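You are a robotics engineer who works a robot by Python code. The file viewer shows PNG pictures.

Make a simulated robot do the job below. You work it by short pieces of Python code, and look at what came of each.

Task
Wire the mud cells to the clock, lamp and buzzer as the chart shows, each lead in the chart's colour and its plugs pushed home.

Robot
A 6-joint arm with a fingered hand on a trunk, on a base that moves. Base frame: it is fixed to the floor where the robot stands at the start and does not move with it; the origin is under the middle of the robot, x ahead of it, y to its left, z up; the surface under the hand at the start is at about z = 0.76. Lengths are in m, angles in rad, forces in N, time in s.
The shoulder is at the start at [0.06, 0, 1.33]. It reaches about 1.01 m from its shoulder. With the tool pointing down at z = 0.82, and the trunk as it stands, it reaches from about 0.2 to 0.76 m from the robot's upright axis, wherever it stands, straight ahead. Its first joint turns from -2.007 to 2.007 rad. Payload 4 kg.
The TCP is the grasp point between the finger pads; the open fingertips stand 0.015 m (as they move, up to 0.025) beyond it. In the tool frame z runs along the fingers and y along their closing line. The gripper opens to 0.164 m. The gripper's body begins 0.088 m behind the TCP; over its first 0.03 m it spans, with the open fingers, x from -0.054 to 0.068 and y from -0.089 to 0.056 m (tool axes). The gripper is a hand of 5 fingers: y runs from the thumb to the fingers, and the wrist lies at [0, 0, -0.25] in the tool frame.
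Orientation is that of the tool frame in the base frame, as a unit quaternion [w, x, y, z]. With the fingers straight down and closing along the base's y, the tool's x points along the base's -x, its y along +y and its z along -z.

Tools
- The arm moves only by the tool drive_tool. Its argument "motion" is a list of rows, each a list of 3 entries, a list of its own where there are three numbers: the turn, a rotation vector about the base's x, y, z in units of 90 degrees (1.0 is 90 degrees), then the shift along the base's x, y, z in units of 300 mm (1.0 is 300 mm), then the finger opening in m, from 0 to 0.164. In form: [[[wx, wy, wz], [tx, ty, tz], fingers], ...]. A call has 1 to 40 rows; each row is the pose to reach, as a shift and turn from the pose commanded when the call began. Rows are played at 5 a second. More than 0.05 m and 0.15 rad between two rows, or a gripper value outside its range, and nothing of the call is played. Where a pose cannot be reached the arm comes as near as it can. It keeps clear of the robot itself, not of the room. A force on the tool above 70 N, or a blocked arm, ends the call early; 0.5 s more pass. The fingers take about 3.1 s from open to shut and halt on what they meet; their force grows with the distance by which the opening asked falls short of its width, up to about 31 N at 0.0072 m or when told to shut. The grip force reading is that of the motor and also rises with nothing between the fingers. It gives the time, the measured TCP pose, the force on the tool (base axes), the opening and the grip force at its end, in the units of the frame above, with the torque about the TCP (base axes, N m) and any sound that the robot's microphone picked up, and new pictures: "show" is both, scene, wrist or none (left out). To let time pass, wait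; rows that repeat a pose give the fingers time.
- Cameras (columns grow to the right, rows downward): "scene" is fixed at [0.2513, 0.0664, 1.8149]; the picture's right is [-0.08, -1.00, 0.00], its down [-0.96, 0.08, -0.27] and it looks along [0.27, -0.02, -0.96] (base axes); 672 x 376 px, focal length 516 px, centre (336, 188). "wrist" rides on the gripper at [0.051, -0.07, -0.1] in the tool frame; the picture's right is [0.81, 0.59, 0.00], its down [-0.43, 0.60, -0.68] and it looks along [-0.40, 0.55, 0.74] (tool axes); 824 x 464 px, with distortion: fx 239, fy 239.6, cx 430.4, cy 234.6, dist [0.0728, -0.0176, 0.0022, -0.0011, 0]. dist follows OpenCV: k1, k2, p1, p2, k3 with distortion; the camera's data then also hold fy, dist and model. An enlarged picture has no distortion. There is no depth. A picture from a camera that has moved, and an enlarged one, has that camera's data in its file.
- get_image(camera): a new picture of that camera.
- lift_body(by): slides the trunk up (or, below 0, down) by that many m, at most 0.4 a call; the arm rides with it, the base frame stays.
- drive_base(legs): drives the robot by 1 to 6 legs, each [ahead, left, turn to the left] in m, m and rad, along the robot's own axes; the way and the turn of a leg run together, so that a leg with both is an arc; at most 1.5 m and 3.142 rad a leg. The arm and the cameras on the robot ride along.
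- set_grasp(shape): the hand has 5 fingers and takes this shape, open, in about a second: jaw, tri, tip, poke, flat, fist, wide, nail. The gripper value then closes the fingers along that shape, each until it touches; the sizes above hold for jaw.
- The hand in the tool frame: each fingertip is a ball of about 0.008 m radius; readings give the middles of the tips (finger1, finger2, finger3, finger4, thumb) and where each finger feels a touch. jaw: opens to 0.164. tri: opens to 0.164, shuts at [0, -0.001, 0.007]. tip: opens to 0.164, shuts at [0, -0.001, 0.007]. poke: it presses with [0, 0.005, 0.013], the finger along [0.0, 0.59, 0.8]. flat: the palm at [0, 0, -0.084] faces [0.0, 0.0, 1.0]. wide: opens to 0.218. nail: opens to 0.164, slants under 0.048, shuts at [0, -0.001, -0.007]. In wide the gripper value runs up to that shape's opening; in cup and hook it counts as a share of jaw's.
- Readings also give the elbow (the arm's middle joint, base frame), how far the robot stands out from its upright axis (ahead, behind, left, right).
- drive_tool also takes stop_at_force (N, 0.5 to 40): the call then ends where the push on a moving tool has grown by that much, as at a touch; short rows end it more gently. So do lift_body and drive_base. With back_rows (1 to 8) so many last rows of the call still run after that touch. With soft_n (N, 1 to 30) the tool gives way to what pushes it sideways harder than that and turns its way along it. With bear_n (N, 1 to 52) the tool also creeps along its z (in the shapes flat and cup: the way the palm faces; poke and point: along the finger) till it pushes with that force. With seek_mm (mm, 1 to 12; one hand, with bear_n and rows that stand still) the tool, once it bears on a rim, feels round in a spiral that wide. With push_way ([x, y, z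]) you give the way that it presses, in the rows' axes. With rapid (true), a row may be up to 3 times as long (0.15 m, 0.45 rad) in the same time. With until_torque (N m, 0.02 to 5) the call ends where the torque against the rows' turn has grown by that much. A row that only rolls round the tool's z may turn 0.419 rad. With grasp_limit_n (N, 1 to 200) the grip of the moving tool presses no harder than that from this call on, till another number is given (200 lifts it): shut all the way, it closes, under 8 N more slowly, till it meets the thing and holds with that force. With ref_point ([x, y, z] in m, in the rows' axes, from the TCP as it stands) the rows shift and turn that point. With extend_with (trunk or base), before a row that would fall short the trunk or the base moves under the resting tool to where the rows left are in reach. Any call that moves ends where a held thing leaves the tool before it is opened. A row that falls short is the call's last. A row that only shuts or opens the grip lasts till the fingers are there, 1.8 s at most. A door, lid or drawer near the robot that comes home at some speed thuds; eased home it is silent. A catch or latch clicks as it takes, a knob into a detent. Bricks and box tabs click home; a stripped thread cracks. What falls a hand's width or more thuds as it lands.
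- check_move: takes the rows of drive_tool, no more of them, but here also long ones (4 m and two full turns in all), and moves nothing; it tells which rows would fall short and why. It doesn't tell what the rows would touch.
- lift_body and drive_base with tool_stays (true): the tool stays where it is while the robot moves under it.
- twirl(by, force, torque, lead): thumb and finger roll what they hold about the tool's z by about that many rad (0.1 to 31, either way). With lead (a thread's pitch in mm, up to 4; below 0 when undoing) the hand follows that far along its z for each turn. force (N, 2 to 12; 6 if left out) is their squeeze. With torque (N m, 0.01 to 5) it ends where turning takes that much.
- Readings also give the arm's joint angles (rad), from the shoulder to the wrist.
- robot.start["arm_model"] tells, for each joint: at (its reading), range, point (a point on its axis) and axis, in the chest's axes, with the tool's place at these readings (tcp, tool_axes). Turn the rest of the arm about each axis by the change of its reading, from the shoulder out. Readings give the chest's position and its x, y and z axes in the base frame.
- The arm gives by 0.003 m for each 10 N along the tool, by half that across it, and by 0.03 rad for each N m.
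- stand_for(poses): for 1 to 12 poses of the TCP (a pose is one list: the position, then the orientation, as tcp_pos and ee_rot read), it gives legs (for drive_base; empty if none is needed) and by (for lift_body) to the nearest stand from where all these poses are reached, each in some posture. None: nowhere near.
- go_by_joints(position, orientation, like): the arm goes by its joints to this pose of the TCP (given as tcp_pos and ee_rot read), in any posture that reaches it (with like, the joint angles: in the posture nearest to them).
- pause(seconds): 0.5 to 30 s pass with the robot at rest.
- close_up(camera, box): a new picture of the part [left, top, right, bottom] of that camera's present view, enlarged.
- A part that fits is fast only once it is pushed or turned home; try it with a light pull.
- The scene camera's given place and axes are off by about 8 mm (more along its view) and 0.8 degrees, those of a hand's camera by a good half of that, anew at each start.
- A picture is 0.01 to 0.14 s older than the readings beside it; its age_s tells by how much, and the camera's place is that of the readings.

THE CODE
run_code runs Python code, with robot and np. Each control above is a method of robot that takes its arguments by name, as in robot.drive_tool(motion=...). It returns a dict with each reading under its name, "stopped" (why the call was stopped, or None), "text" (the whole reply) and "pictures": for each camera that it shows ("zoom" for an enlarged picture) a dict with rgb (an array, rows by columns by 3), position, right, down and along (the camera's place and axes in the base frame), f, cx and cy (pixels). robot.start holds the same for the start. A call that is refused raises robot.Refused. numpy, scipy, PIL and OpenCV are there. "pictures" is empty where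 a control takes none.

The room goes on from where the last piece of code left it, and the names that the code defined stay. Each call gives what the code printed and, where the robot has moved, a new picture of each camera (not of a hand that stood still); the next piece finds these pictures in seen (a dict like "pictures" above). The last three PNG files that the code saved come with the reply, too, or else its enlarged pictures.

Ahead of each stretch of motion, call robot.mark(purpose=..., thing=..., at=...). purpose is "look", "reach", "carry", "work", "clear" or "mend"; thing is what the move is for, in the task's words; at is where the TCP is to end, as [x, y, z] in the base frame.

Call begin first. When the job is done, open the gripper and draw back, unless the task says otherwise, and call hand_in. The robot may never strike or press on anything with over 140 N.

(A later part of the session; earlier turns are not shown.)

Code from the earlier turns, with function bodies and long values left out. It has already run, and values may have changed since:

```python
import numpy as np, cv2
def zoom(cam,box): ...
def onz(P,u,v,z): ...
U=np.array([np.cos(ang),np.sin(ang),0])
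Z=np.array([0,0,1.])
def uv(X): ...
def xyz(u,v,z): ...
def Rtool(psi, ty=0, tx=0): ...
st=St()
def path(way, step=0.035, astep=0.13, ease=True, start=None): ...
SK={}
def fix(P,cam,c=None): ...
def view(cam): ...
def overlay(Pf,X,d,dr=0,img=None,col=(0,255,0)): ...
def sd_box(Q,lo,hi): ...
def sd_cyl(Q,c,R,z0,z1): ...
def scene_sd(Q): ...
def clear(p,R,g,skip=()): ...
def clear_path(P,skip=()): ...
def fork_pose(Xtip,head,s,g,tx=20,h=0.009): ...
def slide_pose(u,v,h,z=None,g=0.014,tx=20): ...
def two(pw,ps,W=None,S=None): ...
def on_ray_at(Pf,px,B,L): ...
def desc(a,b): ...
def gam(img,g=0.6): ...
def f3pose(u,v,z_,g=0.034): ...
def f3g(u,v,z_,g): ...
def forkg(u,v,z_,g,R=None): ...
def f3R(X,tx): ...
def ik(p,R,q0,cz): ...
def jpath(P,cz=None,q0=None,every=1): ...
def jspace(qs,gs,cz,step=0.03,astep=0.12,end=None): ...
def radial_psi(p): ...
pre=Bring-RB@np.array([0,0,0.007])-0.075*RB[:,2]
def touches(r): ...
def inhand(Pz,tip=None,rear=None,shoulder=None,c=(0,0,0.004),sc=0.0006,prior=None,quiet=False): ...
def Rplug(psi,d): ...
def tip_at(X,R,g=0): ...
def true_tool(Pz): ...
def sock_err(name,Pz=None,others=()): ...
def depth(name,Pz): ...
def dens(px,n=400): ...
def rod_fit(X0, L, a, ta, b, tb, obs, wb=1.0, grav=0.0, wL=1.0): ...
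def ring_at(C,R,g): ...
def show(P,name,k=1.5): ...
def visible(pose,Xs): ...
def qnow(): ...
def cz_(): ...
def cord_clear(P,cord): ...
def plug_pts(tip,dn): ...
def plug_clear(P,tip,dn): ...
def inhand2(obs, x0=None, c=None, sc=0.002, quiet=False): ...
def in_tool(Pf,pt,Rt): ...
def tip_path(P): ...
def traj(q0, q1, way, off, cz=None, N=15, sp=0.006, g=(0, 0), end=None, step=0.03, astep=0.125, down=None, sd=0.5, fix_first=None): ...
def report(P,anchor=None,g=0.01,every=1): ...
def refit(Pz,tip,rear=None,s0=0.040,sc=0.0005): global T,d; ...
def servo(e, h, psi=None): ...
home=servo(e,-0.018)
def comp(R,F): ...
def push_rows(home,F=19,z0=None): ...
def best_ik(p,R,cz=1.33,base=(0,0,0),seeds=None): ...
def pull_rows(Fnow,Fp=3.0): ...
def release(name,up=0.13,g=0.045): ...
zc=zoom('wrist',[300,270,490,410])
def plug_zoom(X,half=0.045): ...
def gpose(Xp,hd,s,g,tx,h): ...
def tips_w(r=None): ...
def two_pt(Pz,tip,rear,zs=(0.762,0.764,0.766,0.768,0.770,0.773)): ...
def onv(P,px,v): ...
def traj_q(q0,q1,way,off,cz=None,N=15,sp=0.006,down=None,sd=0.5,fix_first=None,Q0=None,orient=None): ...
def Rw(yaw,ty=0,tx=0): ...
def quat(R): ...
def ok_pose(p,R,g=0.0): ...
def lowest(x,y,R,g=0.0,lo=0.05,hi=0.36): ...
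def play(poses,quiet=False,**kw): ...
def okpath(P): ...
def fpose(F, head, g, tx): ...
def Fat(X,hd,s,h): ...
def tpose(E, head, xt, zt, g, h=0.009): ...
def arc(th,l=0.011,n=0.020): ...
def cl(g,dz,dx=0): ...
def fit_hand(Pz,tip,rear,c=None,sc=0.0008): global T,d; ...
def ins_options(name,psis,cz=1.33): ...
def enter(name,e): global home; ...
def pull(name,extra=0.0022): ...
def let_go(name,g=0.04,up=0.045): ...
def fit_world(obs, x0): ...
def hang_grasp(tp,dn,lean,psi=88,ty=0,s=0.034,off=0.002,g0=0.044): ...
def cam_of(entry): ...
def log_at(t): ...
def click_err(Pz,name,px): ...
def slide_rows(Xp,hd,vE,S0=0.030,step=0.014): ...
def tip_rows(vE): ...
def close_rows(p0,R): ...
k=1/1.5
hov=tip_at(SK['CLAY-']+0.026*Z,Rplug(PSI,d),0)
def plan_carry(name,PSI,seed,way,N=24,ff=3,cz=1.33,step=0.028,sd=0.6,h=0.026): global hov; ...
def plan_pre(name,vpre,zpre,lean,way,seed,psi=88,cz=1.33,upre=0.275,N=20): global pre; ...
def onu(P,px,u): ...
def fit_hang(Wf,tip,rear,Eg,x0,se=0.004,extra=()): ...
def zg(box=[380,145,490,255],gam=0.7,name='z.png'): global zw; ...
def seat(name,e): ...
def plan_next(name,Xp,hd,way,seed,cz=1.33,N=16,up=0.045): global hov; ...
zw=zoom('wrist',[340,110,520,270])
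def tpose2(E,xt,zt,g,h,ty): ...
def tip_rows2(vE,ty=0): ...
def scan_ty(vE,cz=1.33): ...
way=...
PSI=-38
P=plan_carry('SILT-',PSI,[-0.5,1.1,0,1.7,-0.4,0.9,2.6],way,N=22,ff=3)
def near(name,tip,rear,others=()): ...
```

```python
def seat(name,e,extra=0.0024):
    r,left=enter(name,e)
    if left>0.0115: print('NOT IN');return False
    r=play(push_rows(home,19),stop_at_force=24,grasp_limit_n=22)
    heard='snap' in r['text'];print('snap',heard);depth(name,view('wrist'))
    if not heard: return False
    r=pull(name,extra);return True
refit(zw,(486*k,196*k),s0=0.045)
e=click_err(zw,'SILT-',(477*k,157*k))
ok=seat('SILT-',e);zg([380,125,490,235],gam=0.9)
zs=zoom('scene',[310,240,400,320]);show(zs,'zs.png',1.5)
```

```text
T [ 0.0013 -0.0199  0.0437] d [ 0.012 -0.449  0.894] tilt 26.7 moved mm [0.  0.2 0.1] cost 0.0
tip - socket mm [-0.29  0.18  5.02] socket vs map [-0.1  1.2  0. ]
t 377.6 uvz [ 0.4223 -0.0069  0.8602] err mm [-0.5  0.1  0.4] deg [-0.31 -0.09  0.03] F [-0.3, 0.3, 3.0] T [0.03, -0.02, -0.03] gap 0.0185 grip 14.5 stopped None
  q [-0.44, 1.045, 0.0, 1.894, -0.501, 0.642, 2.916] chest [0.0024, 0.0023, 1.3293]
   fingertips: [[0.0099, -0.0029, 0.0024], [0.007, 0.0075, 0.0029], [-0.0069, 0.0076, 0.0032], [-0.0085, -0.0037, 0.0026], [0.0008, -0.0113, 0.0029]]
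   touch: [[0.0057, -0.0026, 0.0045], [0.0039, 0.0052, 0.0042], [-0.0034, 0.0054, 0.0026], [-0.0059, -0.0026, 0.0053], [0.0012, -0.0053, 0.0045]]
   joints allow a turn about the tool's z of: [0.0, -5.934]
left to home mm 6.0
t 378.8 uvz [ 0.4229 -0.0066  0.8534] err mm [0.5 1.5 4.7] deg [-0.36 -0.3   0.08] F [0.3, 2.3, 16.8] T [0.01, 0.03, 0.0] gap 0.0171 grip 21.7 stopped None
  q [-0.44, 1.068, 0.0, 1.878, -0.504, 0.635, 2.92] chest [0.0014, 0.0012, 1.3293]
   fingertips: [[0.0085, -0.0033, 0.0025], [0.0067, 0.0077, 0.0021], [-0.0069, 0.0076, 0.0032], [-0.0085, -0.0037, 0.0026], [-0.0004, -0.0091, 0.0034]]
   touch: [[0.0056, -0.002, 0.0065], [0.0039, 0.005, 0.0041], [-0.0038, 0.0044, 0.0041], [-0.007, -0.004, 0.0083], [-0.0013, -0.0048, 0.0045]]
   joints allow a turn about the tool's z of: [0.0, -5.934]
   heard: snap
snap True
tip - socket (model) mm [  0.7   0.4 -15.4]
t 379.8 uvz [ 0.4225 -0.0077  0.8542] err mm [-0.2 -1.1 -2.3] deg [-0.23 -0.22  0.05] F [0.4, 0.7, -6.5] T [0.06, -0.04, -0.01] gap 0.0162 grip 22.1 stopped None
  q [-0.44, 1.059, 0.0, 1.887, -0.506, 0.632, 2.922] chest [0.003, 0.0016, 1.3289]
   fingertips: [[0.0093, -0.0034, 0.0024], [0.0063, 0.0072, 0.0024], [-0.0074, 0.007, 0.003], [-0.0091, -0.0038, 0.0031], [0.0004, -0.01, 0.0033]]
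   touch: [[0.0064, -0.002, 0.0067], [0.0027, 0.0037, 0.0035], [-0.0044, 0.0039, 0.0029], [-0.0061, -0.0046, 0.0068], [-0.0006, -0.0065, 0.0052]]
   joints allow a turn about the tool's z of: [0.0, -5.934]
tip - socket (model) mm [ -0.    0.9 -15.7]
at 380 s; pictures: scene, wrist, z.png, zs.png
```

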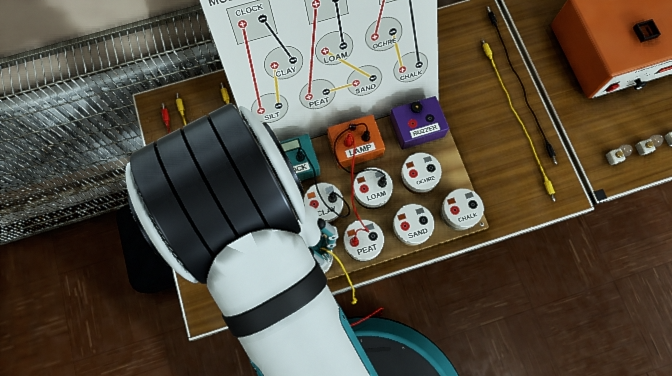

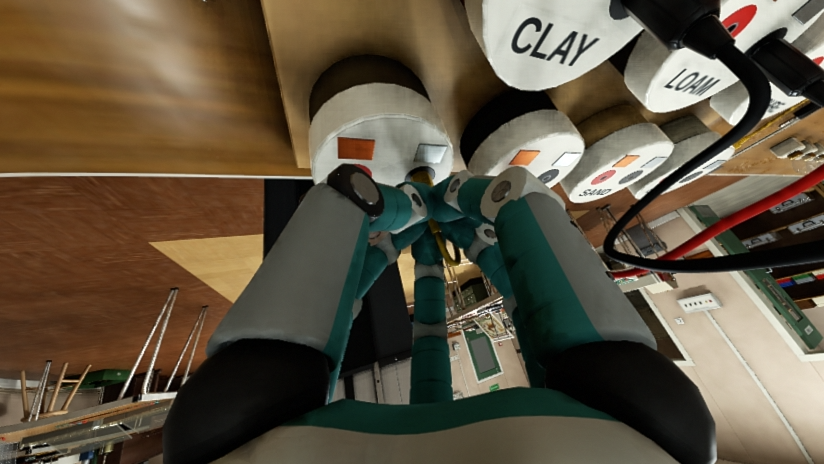

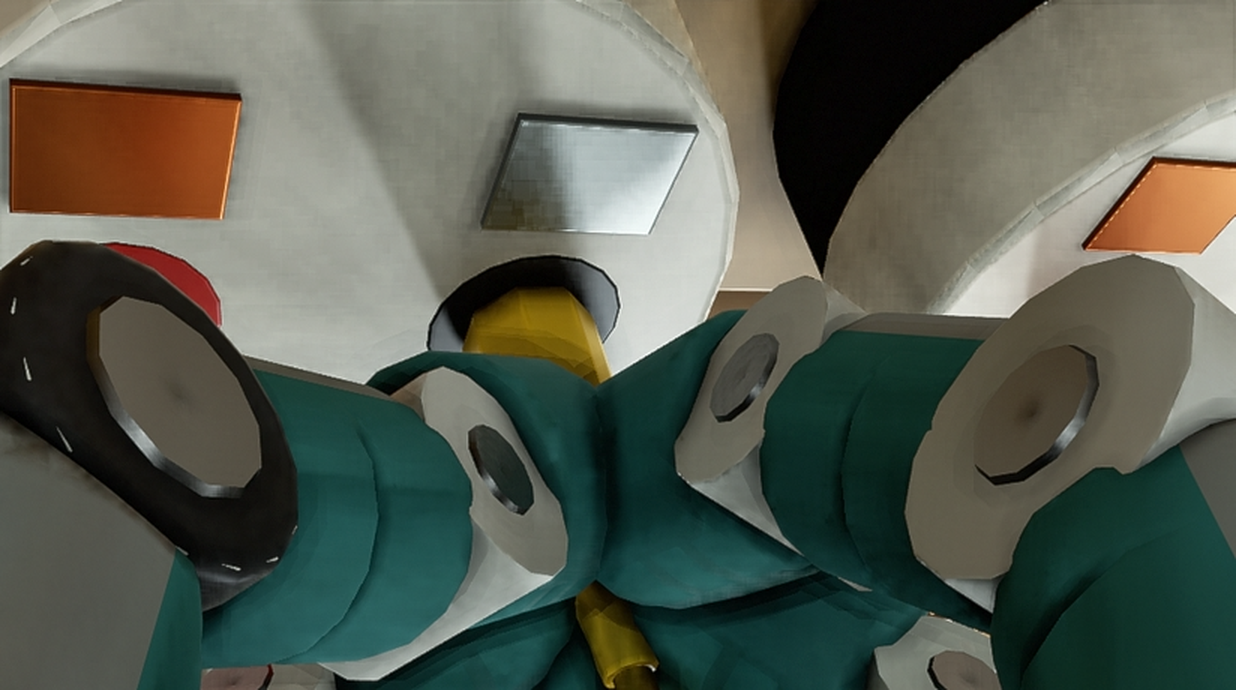

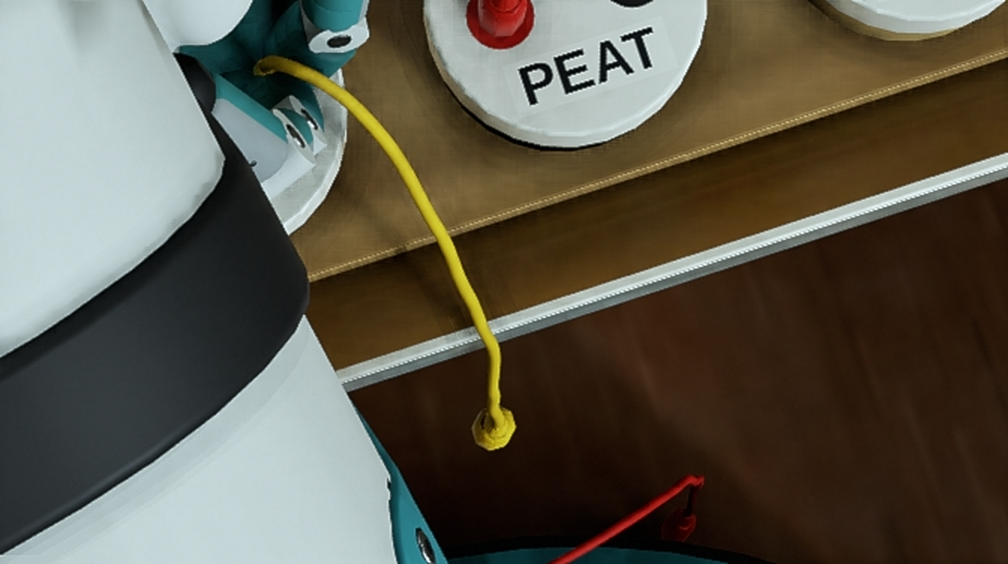

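```python
Sf=fix(zs,'scene');Xh=onz(Sf,494*k,428*k,0.62);print(uv(Xh));vh=uv(Xh)[1]
P=plan_pre('SILT-',vh,0.66,26,[xyz(0.39,-0.01,0.94),xyz(0.31,-0.02,0.90),xyz(0.27,vh,0.78)],[-0.1,1.7,0,2.2,0,-1.2,0],upre=0.275,psi=86)
c=clear_path(P[3:]);jpath(P,every=0);assert okpath(P)
robot.mark(purpose='clear',thing='plug in SILT-',at=[float(a) for a in P[3][0]])
r=play(P[:6],quiet=True)
zc=zoom('wrist',[340,60,500,200]);show(zc,'c.png',1.0)
robot.mark(purpose='reach',thing='yellow lead, hanging second plug',at=[float(a) for a in pre[0]])
assert okpath(P[6:]);r=play(P[6:])
zg([350,130,510,290],gam=0.7)
zs=plug_zoom(Xh,0.05);show(zs,'zs.png',1.5)
```

```text
[ 0.3273 -0.0491  0.62  ]
pre q [ 0.03  1.76  0.    2.08 -0.09 -1.15 -0.13]
min clearance (0.0196, 'table', 'f2.1', 16) of 21 rows
max dq 0.19 max e 0.0001 min margin 0.10
would fall short: row 13 (row 13: the arm can't take that pose from this posture; short by 0.015 m and 0.07 rad; another posture of the arm reaches the last pose; with extend_with the robot looks for a place from which the rows are in reach)
Traceback (most recent call last):
  File "code209", line 3, in <module>
    c=clear_path(P[3:]);jpath(P,every=0);assert okpath(P)
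                                                ~~~~~~^^^
AssertionError
at 380 s; pictures: scene, wrist
```

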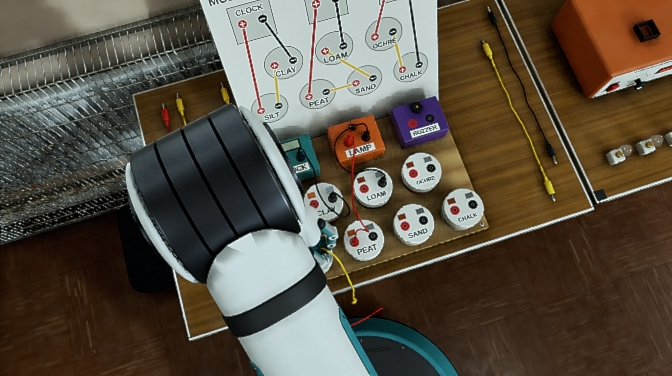

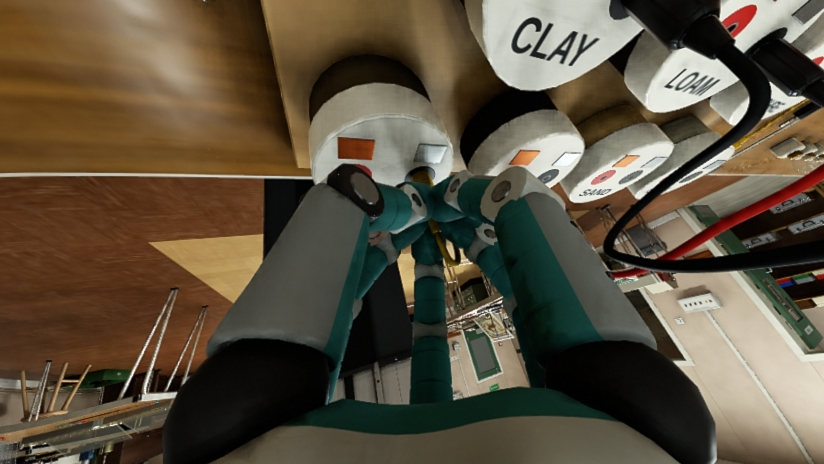

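```python
jpath(P,every=1)
def plan_pre(name,vpre,zpre,lean,way,seed,psi=88,cz=1.33,upre=0.275,N=20):
    global pre
    L=let_go(name);pre=ring_at(xyz(upre,vpre,zpre),Rtool(psi,0,-lean),0.055)
    q1=ik(pre[0],pre[1],np.array(seed,float),cz)[0];q0=ik(L[-1][0],L[-1][1],qnow(),cz)[0];print('pre q',q1.round(2))
    Q=traj_q(q0,q1,way,np.zeros(3),cz=cz,N=N)
    for step,ast in ((0.04,0.135),(0.038,0.125),(0.036,0.118),(0.034,0.11),(0.032,0.10)):
        keep=st.p.copy();st.p=L[-1][0].copy()
        try: P=jspace(Q,np.linspace(0.04,0.055,len(Q)),cz,step=step,astep=ast,end=pre)
        finally: st.p=keep
        if okpath(L+P): return L+P
    print('NO PATH');return L+P
P=plan_pre('SILT-',vh,0.66,26,[xyz(0.39,-0.01,0.94),xyz(0.30,-0.02,0.90),xyz(0.266,vh,0.78)],[-0.1,1.7,0,2.2,0,-1.2,0],upre=0.275,psi=86)
c=clear_path(P[3:]);jpath(P,every=0);print(okpath(P[:6]))
```

```text
0 [-0.44  1.06  1.88 -0.49  0.64  2.9 ] dq 0.02 e 0.0001 margin 0.10 elbow [0.38 0.06 1.47] wrist [0.5  0.08 1.08]
1 [-0.44  1.04  1.89 -0.48  0.65  2.9 ] dq 0.02 e 0.0001 margin 0.10 elbow [0.37 0.06 1.47] wrist [0.5  0.08 1.09]
2 [-0.44  0.99  1.92 -0.47  0.67  2.88] dq 0.05 e 0.0000 margin 0.12 elbow [0.37 0.05 1.49] wrist [0.5  0.08 1.11]
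3 [-0.45  0.93  1.95 -0.45  0.7   2.86] dq 0.07 e 0.0000 margin 0.14 elbow [0.36 0.05 1.51] wrist [0.5  0.08 1.13]
4 [-0.43  0.88  1.99 -0.42  0.69  2.77] dq 0.09 e 0.0000 margin 0.24 elbow [0.35 0.05 1.52] wrist [0.49 0.08 1.15]
5 [-0.4   0.8   2.08 -0.37  0.64  2.58] dq 0.18 e 0.0000 margin 0.42 elbow [0.33 0.04 1.55] wrist [0.47 0.06 1.17]
6 [-0.37  0.76  2.15 -0.32  0.58  2.4 ] dq 0.18 e 0.0000 margin 0.41 elbow [0.33 0.03 1.56] wrist [0.45 0.04 1.17]
7 [-0.34  0.76  2.22 -0.27  0.51  2.22] dq 0.18 e 0.0000 margin 0.35 elbow [0.33 0.02 1.56] wrist [0.43 0.03 1.17]
8 [-0.3   0.77  2.28 -0.23  0.41  2.04] dq 0.19 e 0.0000 margin 0.29 elbow [0.33 0.01 1.56] wrist [0.41 0.01 1.16]
9 [-0.26  0.8   2.33 -0.18  0.31  1.84] dq 0.19 e 0.0000 margin 0.24 elbow [ 0.34 -0.    1.55] wrist [ 0.38 -0.    1.14]
10 [-0.22  0.84  2.36 -0.15  0.19  1.65] dq 0.19 e 0.0000 margin 0.21 elbow [ 0.35 -0.02  1.54] wrist [ 0.36 -0.02  1.13]
11 [-0.16  0.9   2.38 -0.12  0.07  1.46] dq 0.19 e 0.0000 margin 0.19 elbow [ 0.36 -0.03  1.52] wrist [ 0.34 -0.03  1.11]
12 [-0.11  0.97  2.38 -0.1  -0.06  1.27] dq 0.18 e 0.0000 margin 0.18 elbow [ 0.37 -0.05  1.5 ] wrist [ 0.32 -0.04  1.09]
13 [-0.07  1.06  2.38 -0.09 -0.19  1.1 ] dq 0.18 e 0.0000 margin 0.19 elbow [ 0.38 -0.06  1.47] wrist [ 0.3  -0.05  1.07]
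14 [-0.05  1.13  2.37 -0.08 -0.3   0.94] dq 0.16 e 0.0000 margin 0.20 elbow [ 0.39 -0.07  1.44] wrist [ 0.28 -0.06  1.05]
15 [-0.03  1.2   2.35 -0.08 -0.41  0.8 ] dq 0.14 e 0.0000 margin 0.21 elbow [ 0.39 -0.08  1.42] wrist [ 0.27 -0.06  1.03]
16 [-0.02  1.27  2.34 -0.08 -0.52  0.67] dq 0.13 e 0.0000 margin 0.23 elbow [ 0.4  -0.09  1.4 ] wrist [ 0.26 -0.06  1.02]
17 [-0.01  1.34  2.31 -0.08 -0.62  0.54] dq 0.13 e 0.0000 margin 0.25 elbow [ 0.4  -0.09  1.37] wrist [ 0.24 -0.06  1.  ]
18 [ 0.    1.41  2.28 -0.08 -0.72  0.42] dq 0.13 e 0.0000 margin 0.28 elbow [ 0.4  -0.09  1.35] wrist [ 0.23 -0.05  0.98]
19 [ 0.01  1.49  2.25 -0.08 -0.82  0.29] dq 0.12 e 0.0000 margin 0.32 elbow [ 0.4  -0.1   1.32] wrist [ 0.21 -0.05  0.96]
20 [ 0.01  1.57  2.21 -0.08 -0.92  0.17] dq 0.12 e 0.0000 margin 0.36 elbow [ 0.4  -0.1   1.29] wrist [ 0.2  -0.05  0.94]
21 [ 0.02  1.64  2.16 -0.09 -1.01  0.05] dq 0.12 e 0.0000 margin 0.40 elbow [ 0.4  -0.1   1.27] wrist [ 0.19 -0.05  0.92]
22 [ 0.02  1.72  2.11 -0.09 -1.1  -0.07] dq 0.12 e 0.0000 margin 0.31 elbow [ 0.39 -0.1   1.24] wrist [ 0.17 -0.04  0.9 ]
23 [ 0.03  1.76  2.08 -0.09 -1.15 -0.13] dq 0.06 e 0.0000 margin 0.26 elbow [ 0.39 -0.1   1.22] wrist [ 0.16 -0.04  0.89]
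max dq 0.19 max e 0.0001 min margin 0.10
pre q [ 0.03  1.76  0.    2.08 -0.09 -1.15 -0.13]
would fall short: row 13, 14, 15, 16, 17, 18, 19, 20, 21, 22, 23, 24 (row 13: the arm can't take that pose from this posture; short by 0.014 m and 0.07 rad; another posture of the arm reaches the last pose; with extend_with the robot looks for a place from which the rows are in reach)
min clearance (0.0225, 'table', 'f2.1', 17) of 22 rows
max dq 0.22 max e 0.0001 min margin 0.10
True
at 380 s; pictures: scene, wrist
```

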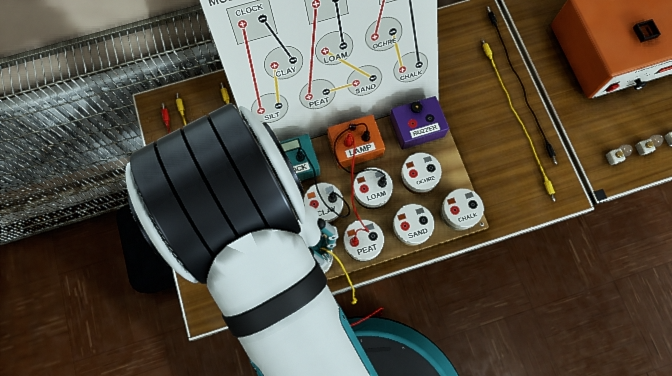

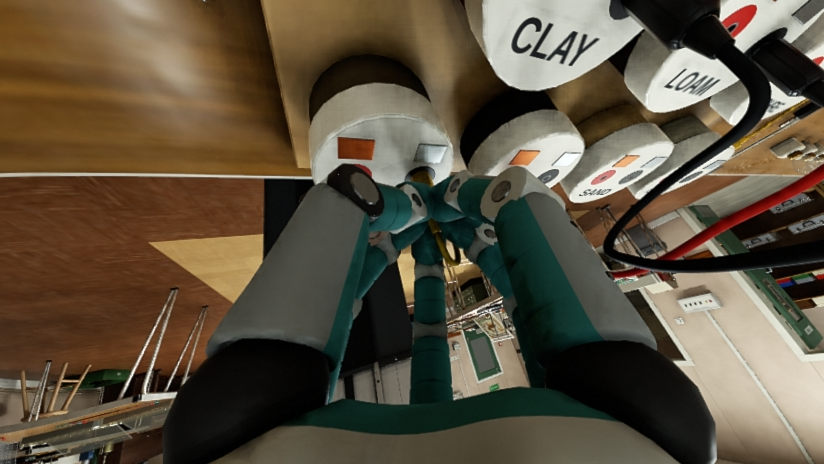

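```python
robot.mark(purpose='clear',thing='plug in SILT-',at=[float(a) for a in P[3][0]])
r=play(P[:5],quiet=True)
zc=zoom('wrist',[330,60,490,200]);show(zc,'c.png',1.0)
robot.mark(purpose='reach',thing='yellow lead, hanging second plug',at=[float(a) for a in pre[0]])
assert okpath(P[5:]);r=play(P[5:])
zg([350,130,510,290],gam=0.7)
zs=plug_zoom(Xh,0.05);show(zs,'zs.png',1.5)
```

```text
t 387.6 uvz [ 0.2705 -0.0497  0.667 ] err mm [-1.6 -1.2  1.6] deg [-0.12 -0.17 -0.07] F [-0.1, 1.0, -0.5] T [0.03, 0.0, -0.03] gap 0.0526 grip 0.1 stopped None
  q [0.042, 1.765, 0.0, 2.082, -0.094, -1.157, -0.14] chest [0.0018, 0.0019, 1.3308]
   fingertips: [[0.0344, -0.011, 0.0073], [0.0216, 0.0287, 0.007], [-0.0216, 0.0279, 0.0069], [-0.0337, -0.0101, 0.0071], [-0.0002, -0.0352, 0.0071]]
   joints allow a turn about the tool's z of: [3.142, -2.793]
at 388 s; pictures: scene, wrist, c.png, z.png, zs.png
```

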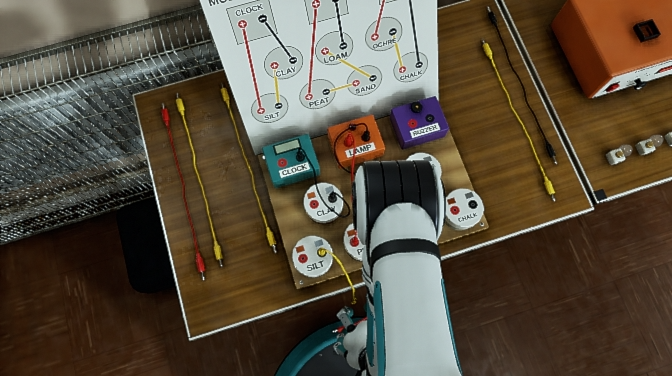

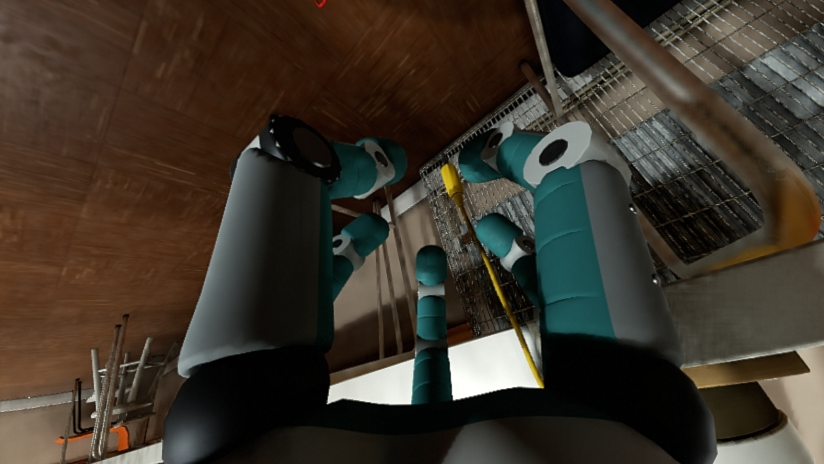

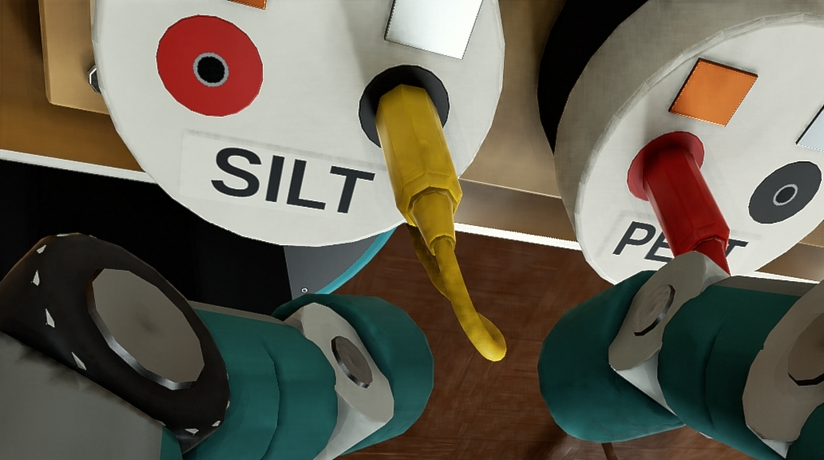

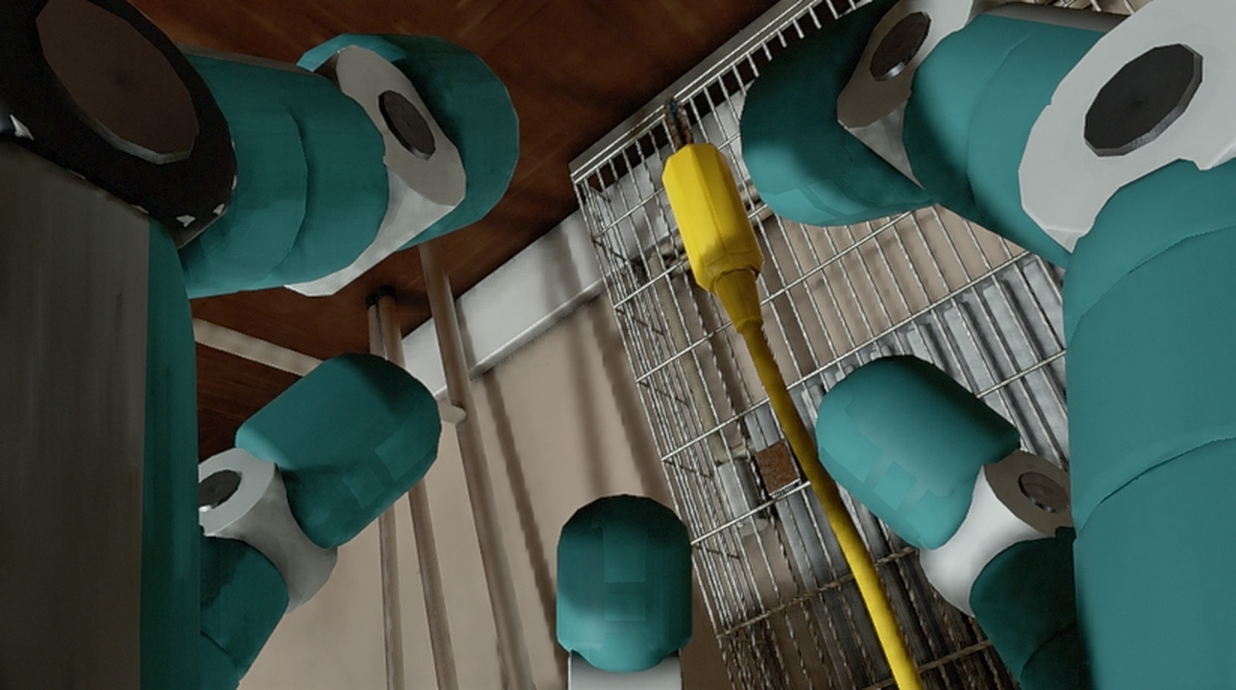

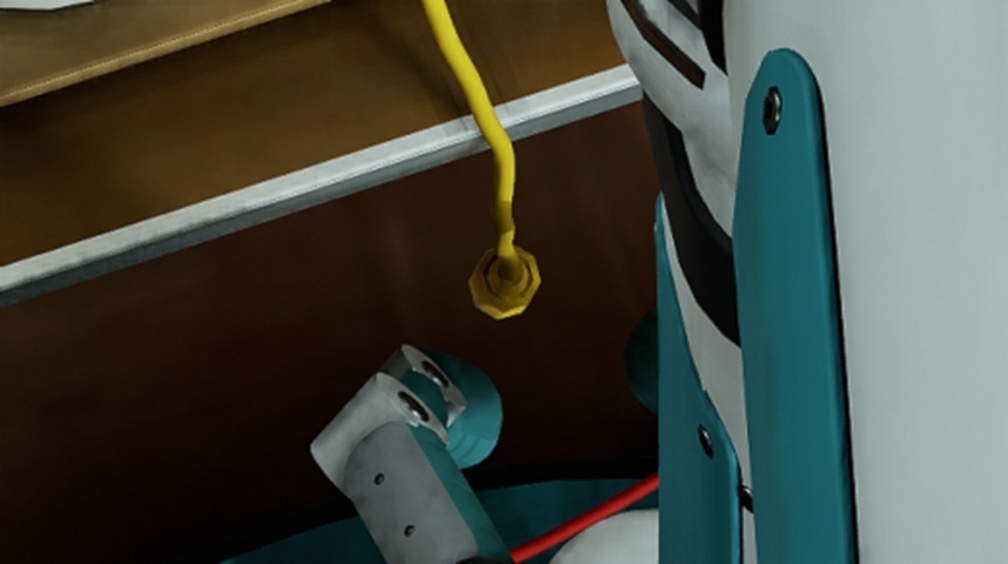

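```python
Wf=fix(zw,'wrist');Sf=fix(zs,'scene')
tp,dn=fit_world([(Wf,0,(672*k,101*k),0.3),(Wf,0.055,(749*k,324*k),0.3),(Sf,0.032,(505*k,284*k),1.0),(Sf,0.055,(509*k,268*k),2.0)],xyz(0.327,-0.049,0.59))
P=hang_grasp(tp,dn,22,psi=88,s=0.035);print(min(clear(*x) for x in P[:-1]),plug_clear(P[:-1],tp,dn));jpath(P,every=0);assert okpath(P)
robot.mark(purpose='reach',thing='yellow lead, hanging second plug',at=[float(a) for a in P[-1][0]])
r=play(P[:-1])
zw=zoom('wrist',[380,145,490,255]);show(overlay(fix(zw,'wrist'),tp,dn),'z.png',1.0)
```

```text
tip [ 0.3285 -0.0479  0.5782] dir [ 0.015  0.025 -1.   ] sd [0.0008 0.0003 0.0006 0.0131 0.0074] cost 0.9
(0.007, 'table', 'body') [0.0243, 0.0162, 0.0115, 0.0085, 0.0082, 0.0099, 0.0124]
max dq 0.06 max e 0.0001 min margin 0.30
t 389.9 uvz [ 0.323  -0.0482  0.619 ] err mm [-0.8  0.3  0.3] deg [ 0.05 -0.44  0.05] F [0.0, -0.8, 0.4] T [0.05, -0.02, 0.02] gap 0.0439 grip 0.1 stopped None
  q [-0.031, 1.772, 0.0, 1.888, -0.079, -0.909, -0.099] chest [0.0021, 0.0019, 1.3307]
   fingertips: [[0.0275, -0.0085, 0.0055], [0.0165, 0.0232, 0.0054], [-0.0174, 0.0238, 0.0057], [-0.0269, -0.0087, 0.007], [-0.0002, -0.0302, 0.0053]]
   joints allow a turn about the tool's z of: [2.967, -2.793]
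at 390 s; pictures: scene, wrist, z.png
```

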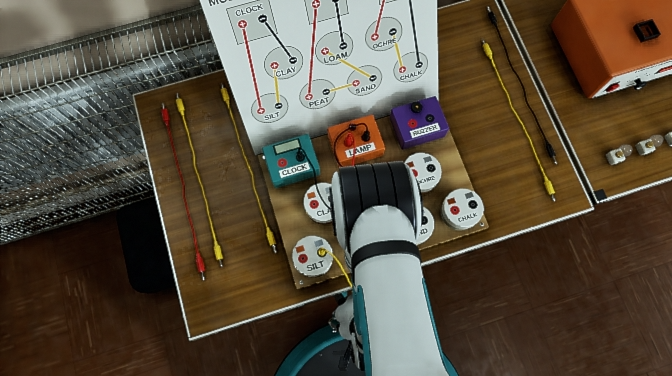

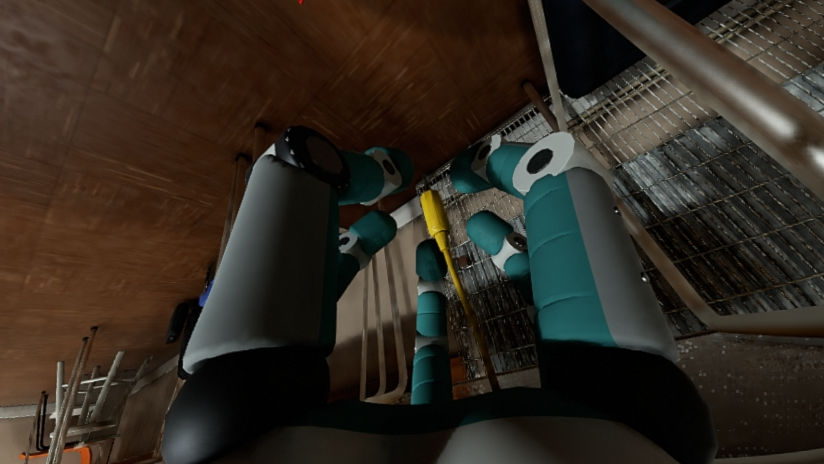

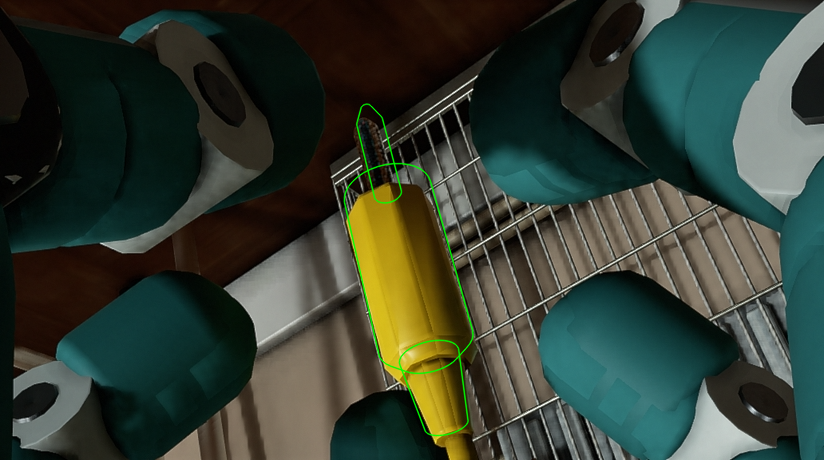

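```python
p0,R0=st.p.copy(),st.R.copy();p0=p0+0.001*U+0.001*Z
r=play([(p0,R0,0.03)],quiet=True) if False else None
r=play([(st.p,R0,0.0)],grasp_limit_n=15);view('wrist')
zg(gam=0.7)
```

```text
t 393.0 uvz [ 0.3229 -0.0482  0.6191] err mm [-0.9  0.3  0.4] deg [ 0.14 -0.51  0.06] F [-0.8, 0.8, 0.3] T [-0.03, -0.03, 0.03] gap 0.004 grip 15.3 stopped None
  q [-0.031, 1.772, 0.0, 1.89, -0.079, -0.909, -0.099] chest [0.002, 0.002, 1.3307]
   mean force: [0.07, -0.03, 0.01]
   fingertips: [[0.0098, 0.0, 0.0075], [0.0096, 0.0119, 0.0045], [-0.0096, 0.0115, 0.0058], [-0.0097, 0.0, 0.0075], [-0.0003, -0.0052, 0.0056]]
   touch: [-, [0.0055, 0.01, 0.0055], [-0.0059, 0.0096, 0.0048], -, -]
   joints allow a turn about the tool's z of: [2.967, -2.793]
at 393 s; pictures: scene, wrist, z.png
```

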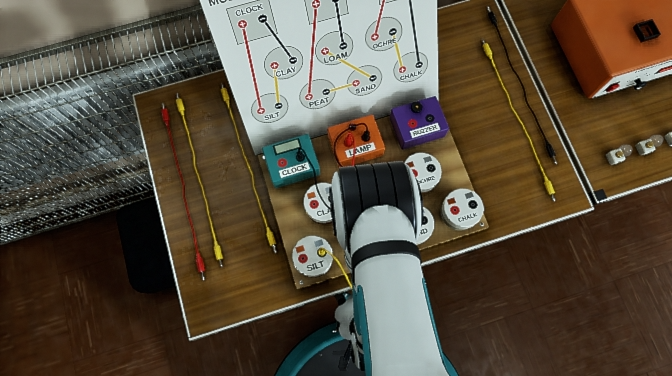

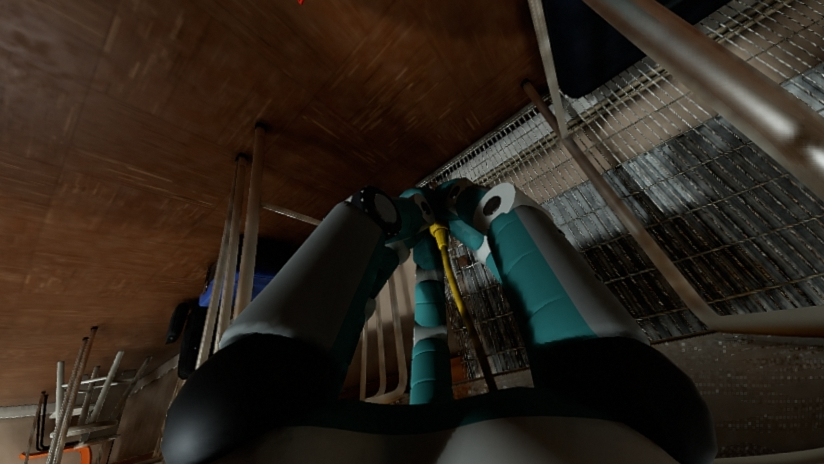

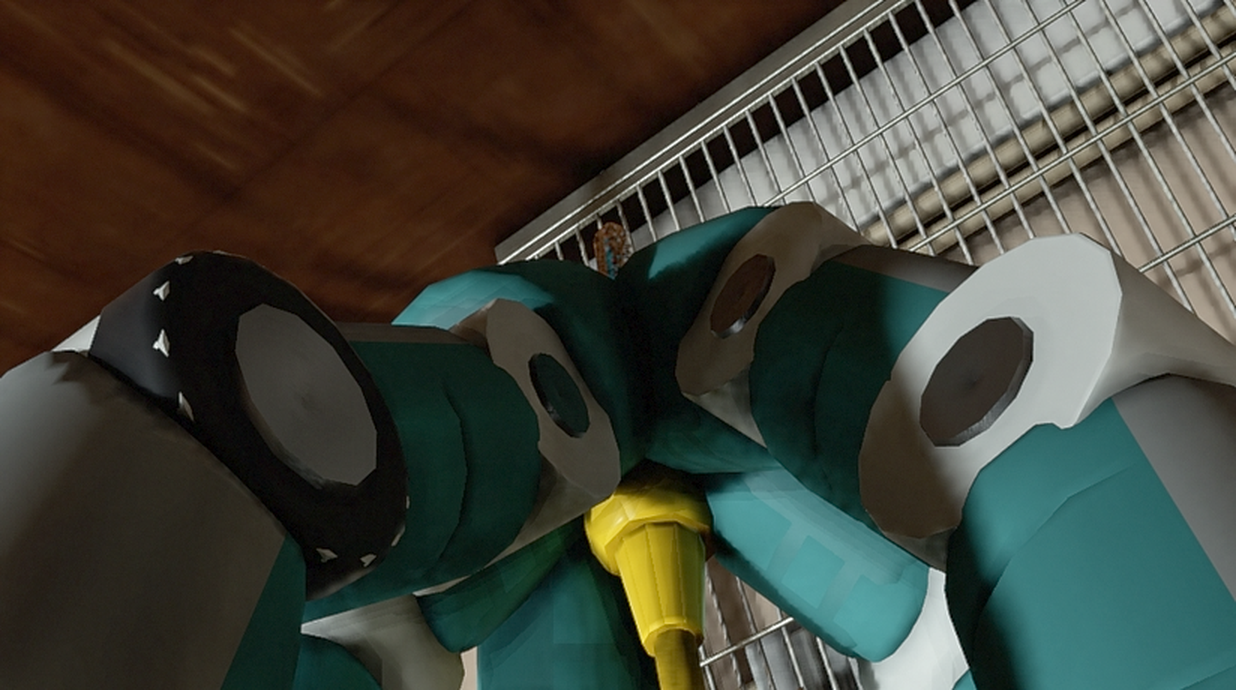

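```python
fit_hand(zw,(611*k,224*k),(674*k,637*k),c=[0,0.007,0.005],sc=0.001)
vh=uv(st.p)[1]
P=path([(xyz(0.305,vh,0.635),Rtool(88,0,-22),0.0),(xyz(0.292,vh+0.002,0.68),Rtool(86,0,-20),0.0)],step=0.02,astep=0.08);clear_path([(p,R,0.02) for p,R,g in P]);jpath(P,every=0);assert okpath(P)
robot.mark(purpose='carry',thing='yellow lead, second plug to CLAY+',at=[float(a) for a in SK['CLAY+']+0.05*Z])
r=play(P);zg(gam=0.7)
```

```text
T [0.0016 0.0011 0.0435] d [ 0.017 -0.164  0.986] tilt 9.5 sd [0.0004 0.0005 0.001  0.008  0.0112] cost 0.6
 s of fingers [0.0352, 0.0401, 0.0391, 0.0356, 0.0364] world dir [ 0.23  0.01 -0.97]
min clearance (0.0146, 'table', 'body', 0) of 5 rows
max dq 0.06 max e 0.0001 min margin 0.45
t 394.7 uvz [ 0.2899 -0.0469  0.6806] err mm [-2.  -0.6  0.6] deg [-0.04 -0.44 -0.15] F [-0.6, -0.7, -0.1] T [0.05, -0.01, 0.04] gap 0.0037 grip 14.9 stopped None
  q [-0.033, 1.637, 0.0, 2.121, -0.051, -0.972, -0.087] chest [0.002, 0.0019, 1.3307]
   fingertips: [[0.0098, 0.0, 0.0075], [0.0096, 0.0119, 0.0045], [-0.0096, 0.0115, 0.0058], [-0.0097, 0.0, 0.0075], [-0.0003, -0.0052, 0.0056]]
   touch: [-, [0.0066, 0.0094, 0.0051], [-0.0056, 0.0086, 0.0045], -, -]
   joints allow a turn about the tool's z of: [2.967, -2.793]
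at 395 s; pictures: scene, wrist, z.png
```

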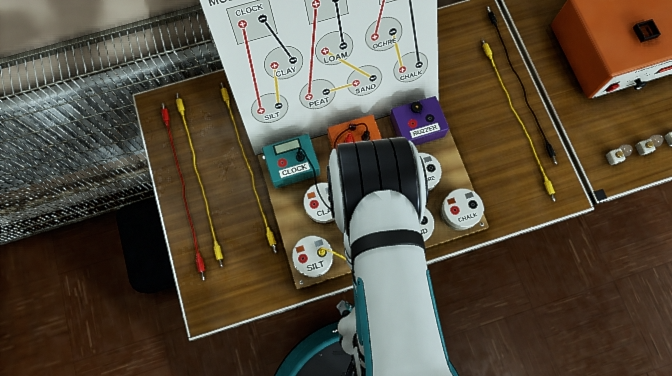

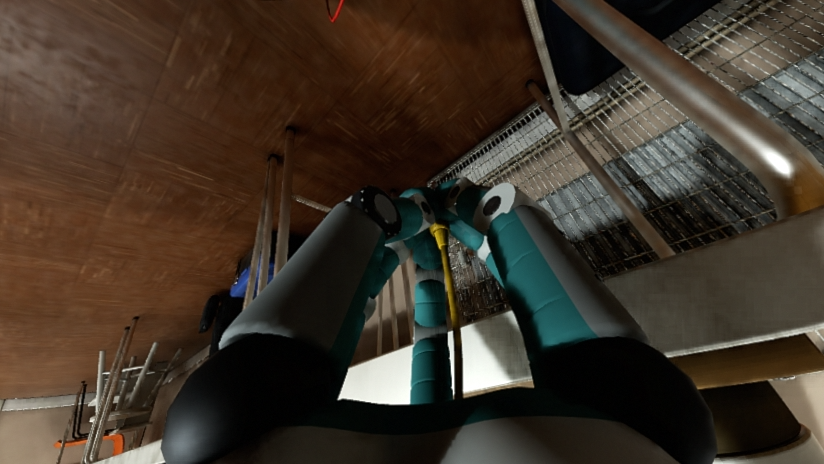

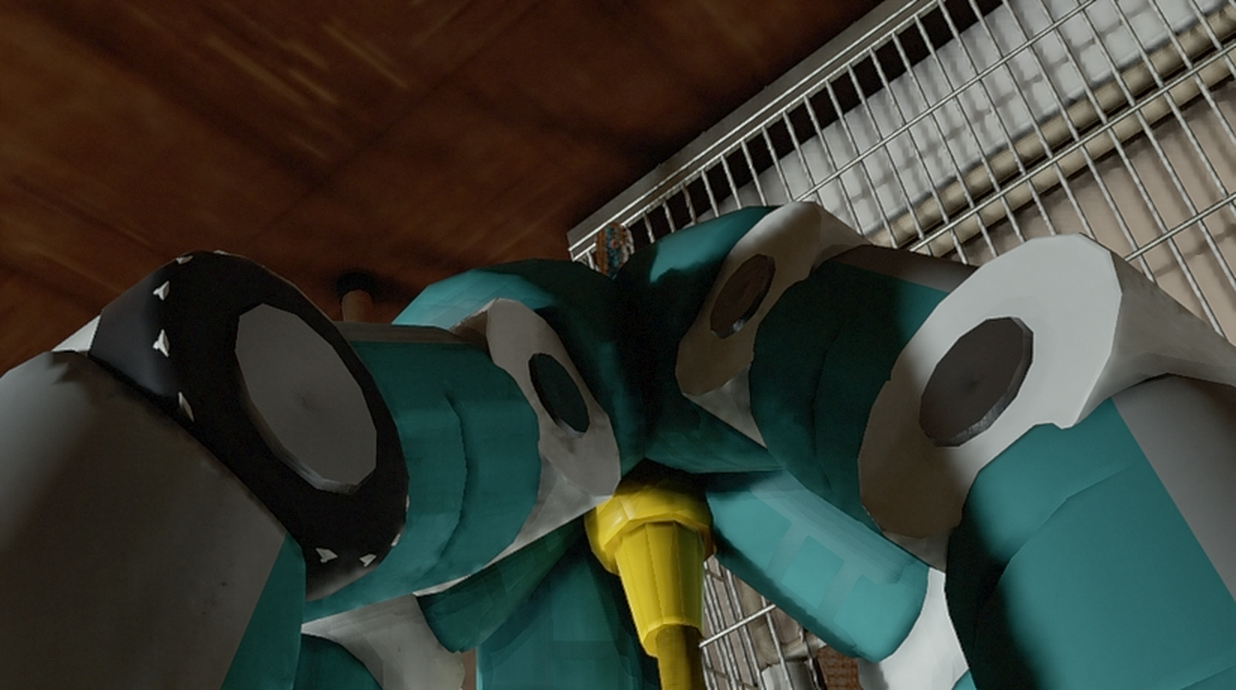

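```python
fit_hand(zw,(613*k,226*k),(674*k,637*k),c=[0,0.007,0.005],sc=0.001)
ins_options('CLAY+',[-80,-72,-60,-45,-20,0,15,36,72])
```

```text
T [0.0016 0.0014 0.0435] d [ 0.017 -0.157  0.987] tilt 9.1 sd [0.0004 0.0005 0.001  0.008  0.0111] cost 0.6
 s of fingers [0.0352, 0.04, 0.039, 0.0355, 0.0364] world dir [ 0.2   0.   -0.98]
-80 (0.0071, 'plugCLAY-', 'f2.1') [[-0.22, 1.09, 0.0, 1.7, -0.02, 0.51, 2.98]]
-72 (0.0047, 'plugCLAY-', 'f2.1') [[-0.23, 1.09, 0.0, 1.7, -0.06, 0.51, 2.89]]
-60 (0.0024, 'plugCLAY-', 'f2.1') [[-0.25, 1.08, 0.0, 1.72, -0.13, 0.49, 2.76]]
-45 (0.0024, 'plugCLAY-', 'f2.1') [[-0.27, 1.08, 0.0, 1.74, -0.21, 0.46, 2.6]]
-20 (0.0089, 'plugCLAY-', 'f2.1') [[-0.3, 1.06, 0.0, 1.79, -0.36, 0.4, 2.33], [-0.3, 1.06, 0.0, 1.79, 2.78, -0.4, -0.81]]
0 (0.0164, 'plugCLAY-', 'f2.1') [[-0.31, 1.04, 0.0, 1.84, -0.51, 0.32, 2.14], [-0.31, 1.04, 0.0, 1.84, 2.63, -0.33, -1.0], [-0.31, 1.04, 0.0, 1.84, 2.63, -0.32, -1.0]]
15 (0.0113, 'plugCLAY-', 'f3.1') [[-0.31, 1.03, 0.0, 1.88, -0.64, 0.27, 2.01], [-0.31, 1.03, 0.0, 1.88, 2.5, -0.27, -1.13]]
36 (0.0042, 'plugCLAY-', 'f3.1') [[-0.3, 1.02, 0.0, 1.94, -0.87, 0.19, 1.87], [-0.3, 1.02, 0.0, 1.94, 2.27, -0.19, -1.27]]
72 (0.0039, 'plugCLAY-', 'f3.1') [[-0.25, 1.0, 0.0, 2.0, 1.6, -0.07, -1.27], [-0.25, 1.0, 0.0, 2.0, 1.6, -0.07, -1.26], [-0.25, 1.0, 0.0, 2.0, -1.55, 0.07, 1.88]]
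at 395 s; pictures: none, as the robot has not moved
```

```python
PSI=-3
way=[xyz(0.290,-0.04,0.74),xyz(0.295,-0.02,0.83),xyz(0.33,0.015,0.895),xyz(0.40,0.04,0.905),xyz(0.47,0.028,0.885),xyz(0.508,-0.005,0.86)]
def plan_ok(name,PSI,seed,way,N=20,ff=0,steps=(0.03,0.028,0.026,0.024,0.032),**kw):
    for s_ in steps:
        P=plan_carry(name,PSI,seed,way,N=N,ff=ff,step=s_,**kw)
        if okpath(P): return P
    raise Exception('no path')
P=plan_ok('CLAY+',PSI,[-0.31,1.0,0,1.84,-0.5,0.35,2.14],way);report(P,'SILT-',every=3)
assert min(clear(*x)[0] for x in P)>0.012
robot.mark(purpose='carry',thing='yellow lead, second plug to CLAY+',at=[float(a) for a in hov[0]])
r=play(P);zg(gam=0.9)
```

```text
end q [-0.31  0.93  0.    1.9  -0.42  0.38  2.11]
min clear (0.0152, 'table', 'f2.2') 19 rows
max dq 0.14 max e 0.0001 min margin 0.12
0 [ 0.306 -0.046  0.65 ] (0.0181, 'table', 'f2.2') D 0.202 dir [ 0.16  0.01 -0.99] win [ 0.9 -0.1  0.3]
3 [ 0.292 -0.04   0.717] (0.0286, 'table', 'f2.1') D 0.159 dir [-0.03  0.07 -1.  ] win [ 0.9 -0.4  0.1]
6 [ 0.293 -0.028  0.797] (0.0601, 'SILT', 'f2.1') D 0.122 dir [-0.16  0.12 -0.98] win [ 0.8 -0.7 -0. ]
9 [0.313 0.003 0.876] (0.0857, 'plugSILT-', 'f2.1') D 0.119 dir [-0.21  0.12 -0.97] win [ 0.6 -0.8 -0.1]
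12 [0.387 0.039 0.904] (0.0775, 'plugSILT-', 'f2.0') D 0.112 dir [-0.13  0.1  -0.99] win [ 0.4 -0.9  0. ]
15 [0.474 0.026 0.883] (0.0644, 'plugSILT-', 'f3.0') D 0.101 dir [-0.04  0.06 -1.  ] win [ 0.2 -1.   0.1]
18 [ 0.517 -0.023  0.848] (0.027, 'plugCLAY-', 'f2.0') D 0.106 dir [ 0.  0. -1.] win [-0.1 -1.   0.2]
t 399.9 uvz [ 0.5162 -0.0154  0.8904] err mm [-0.5 -0.7 -0.4] deg [-0.51 -0.23 -0.03] F [0.2, -0.8, -0.5] T [0.03, 0.01, 0.01] gap 0.0037 grip 15.0 stopped None
  q [-0.309, 0.922, 0.0, 1.911, -0.452, 0.38, 2.135] chest [0.0021, 0.0024, 1.3289]
   fingertips: [[0.0098, 0.0, 0.0075], [0.0096, 0.0119, 0.0045], [-0.0096, 0.0115, 0.0058], [-0.0097, 0.0, 0.0075], [-0.0003, -0.0052, 0.0056]]
   touch: [-, [0.0077, 0.0092, 0.0054], [-0.0072, 0.0082, 0.0052], -, -]
   joints allow a turn about the tool's z of: [0.873, -5.061]
at 400 s; pictures: scene, wrist, z.png
```

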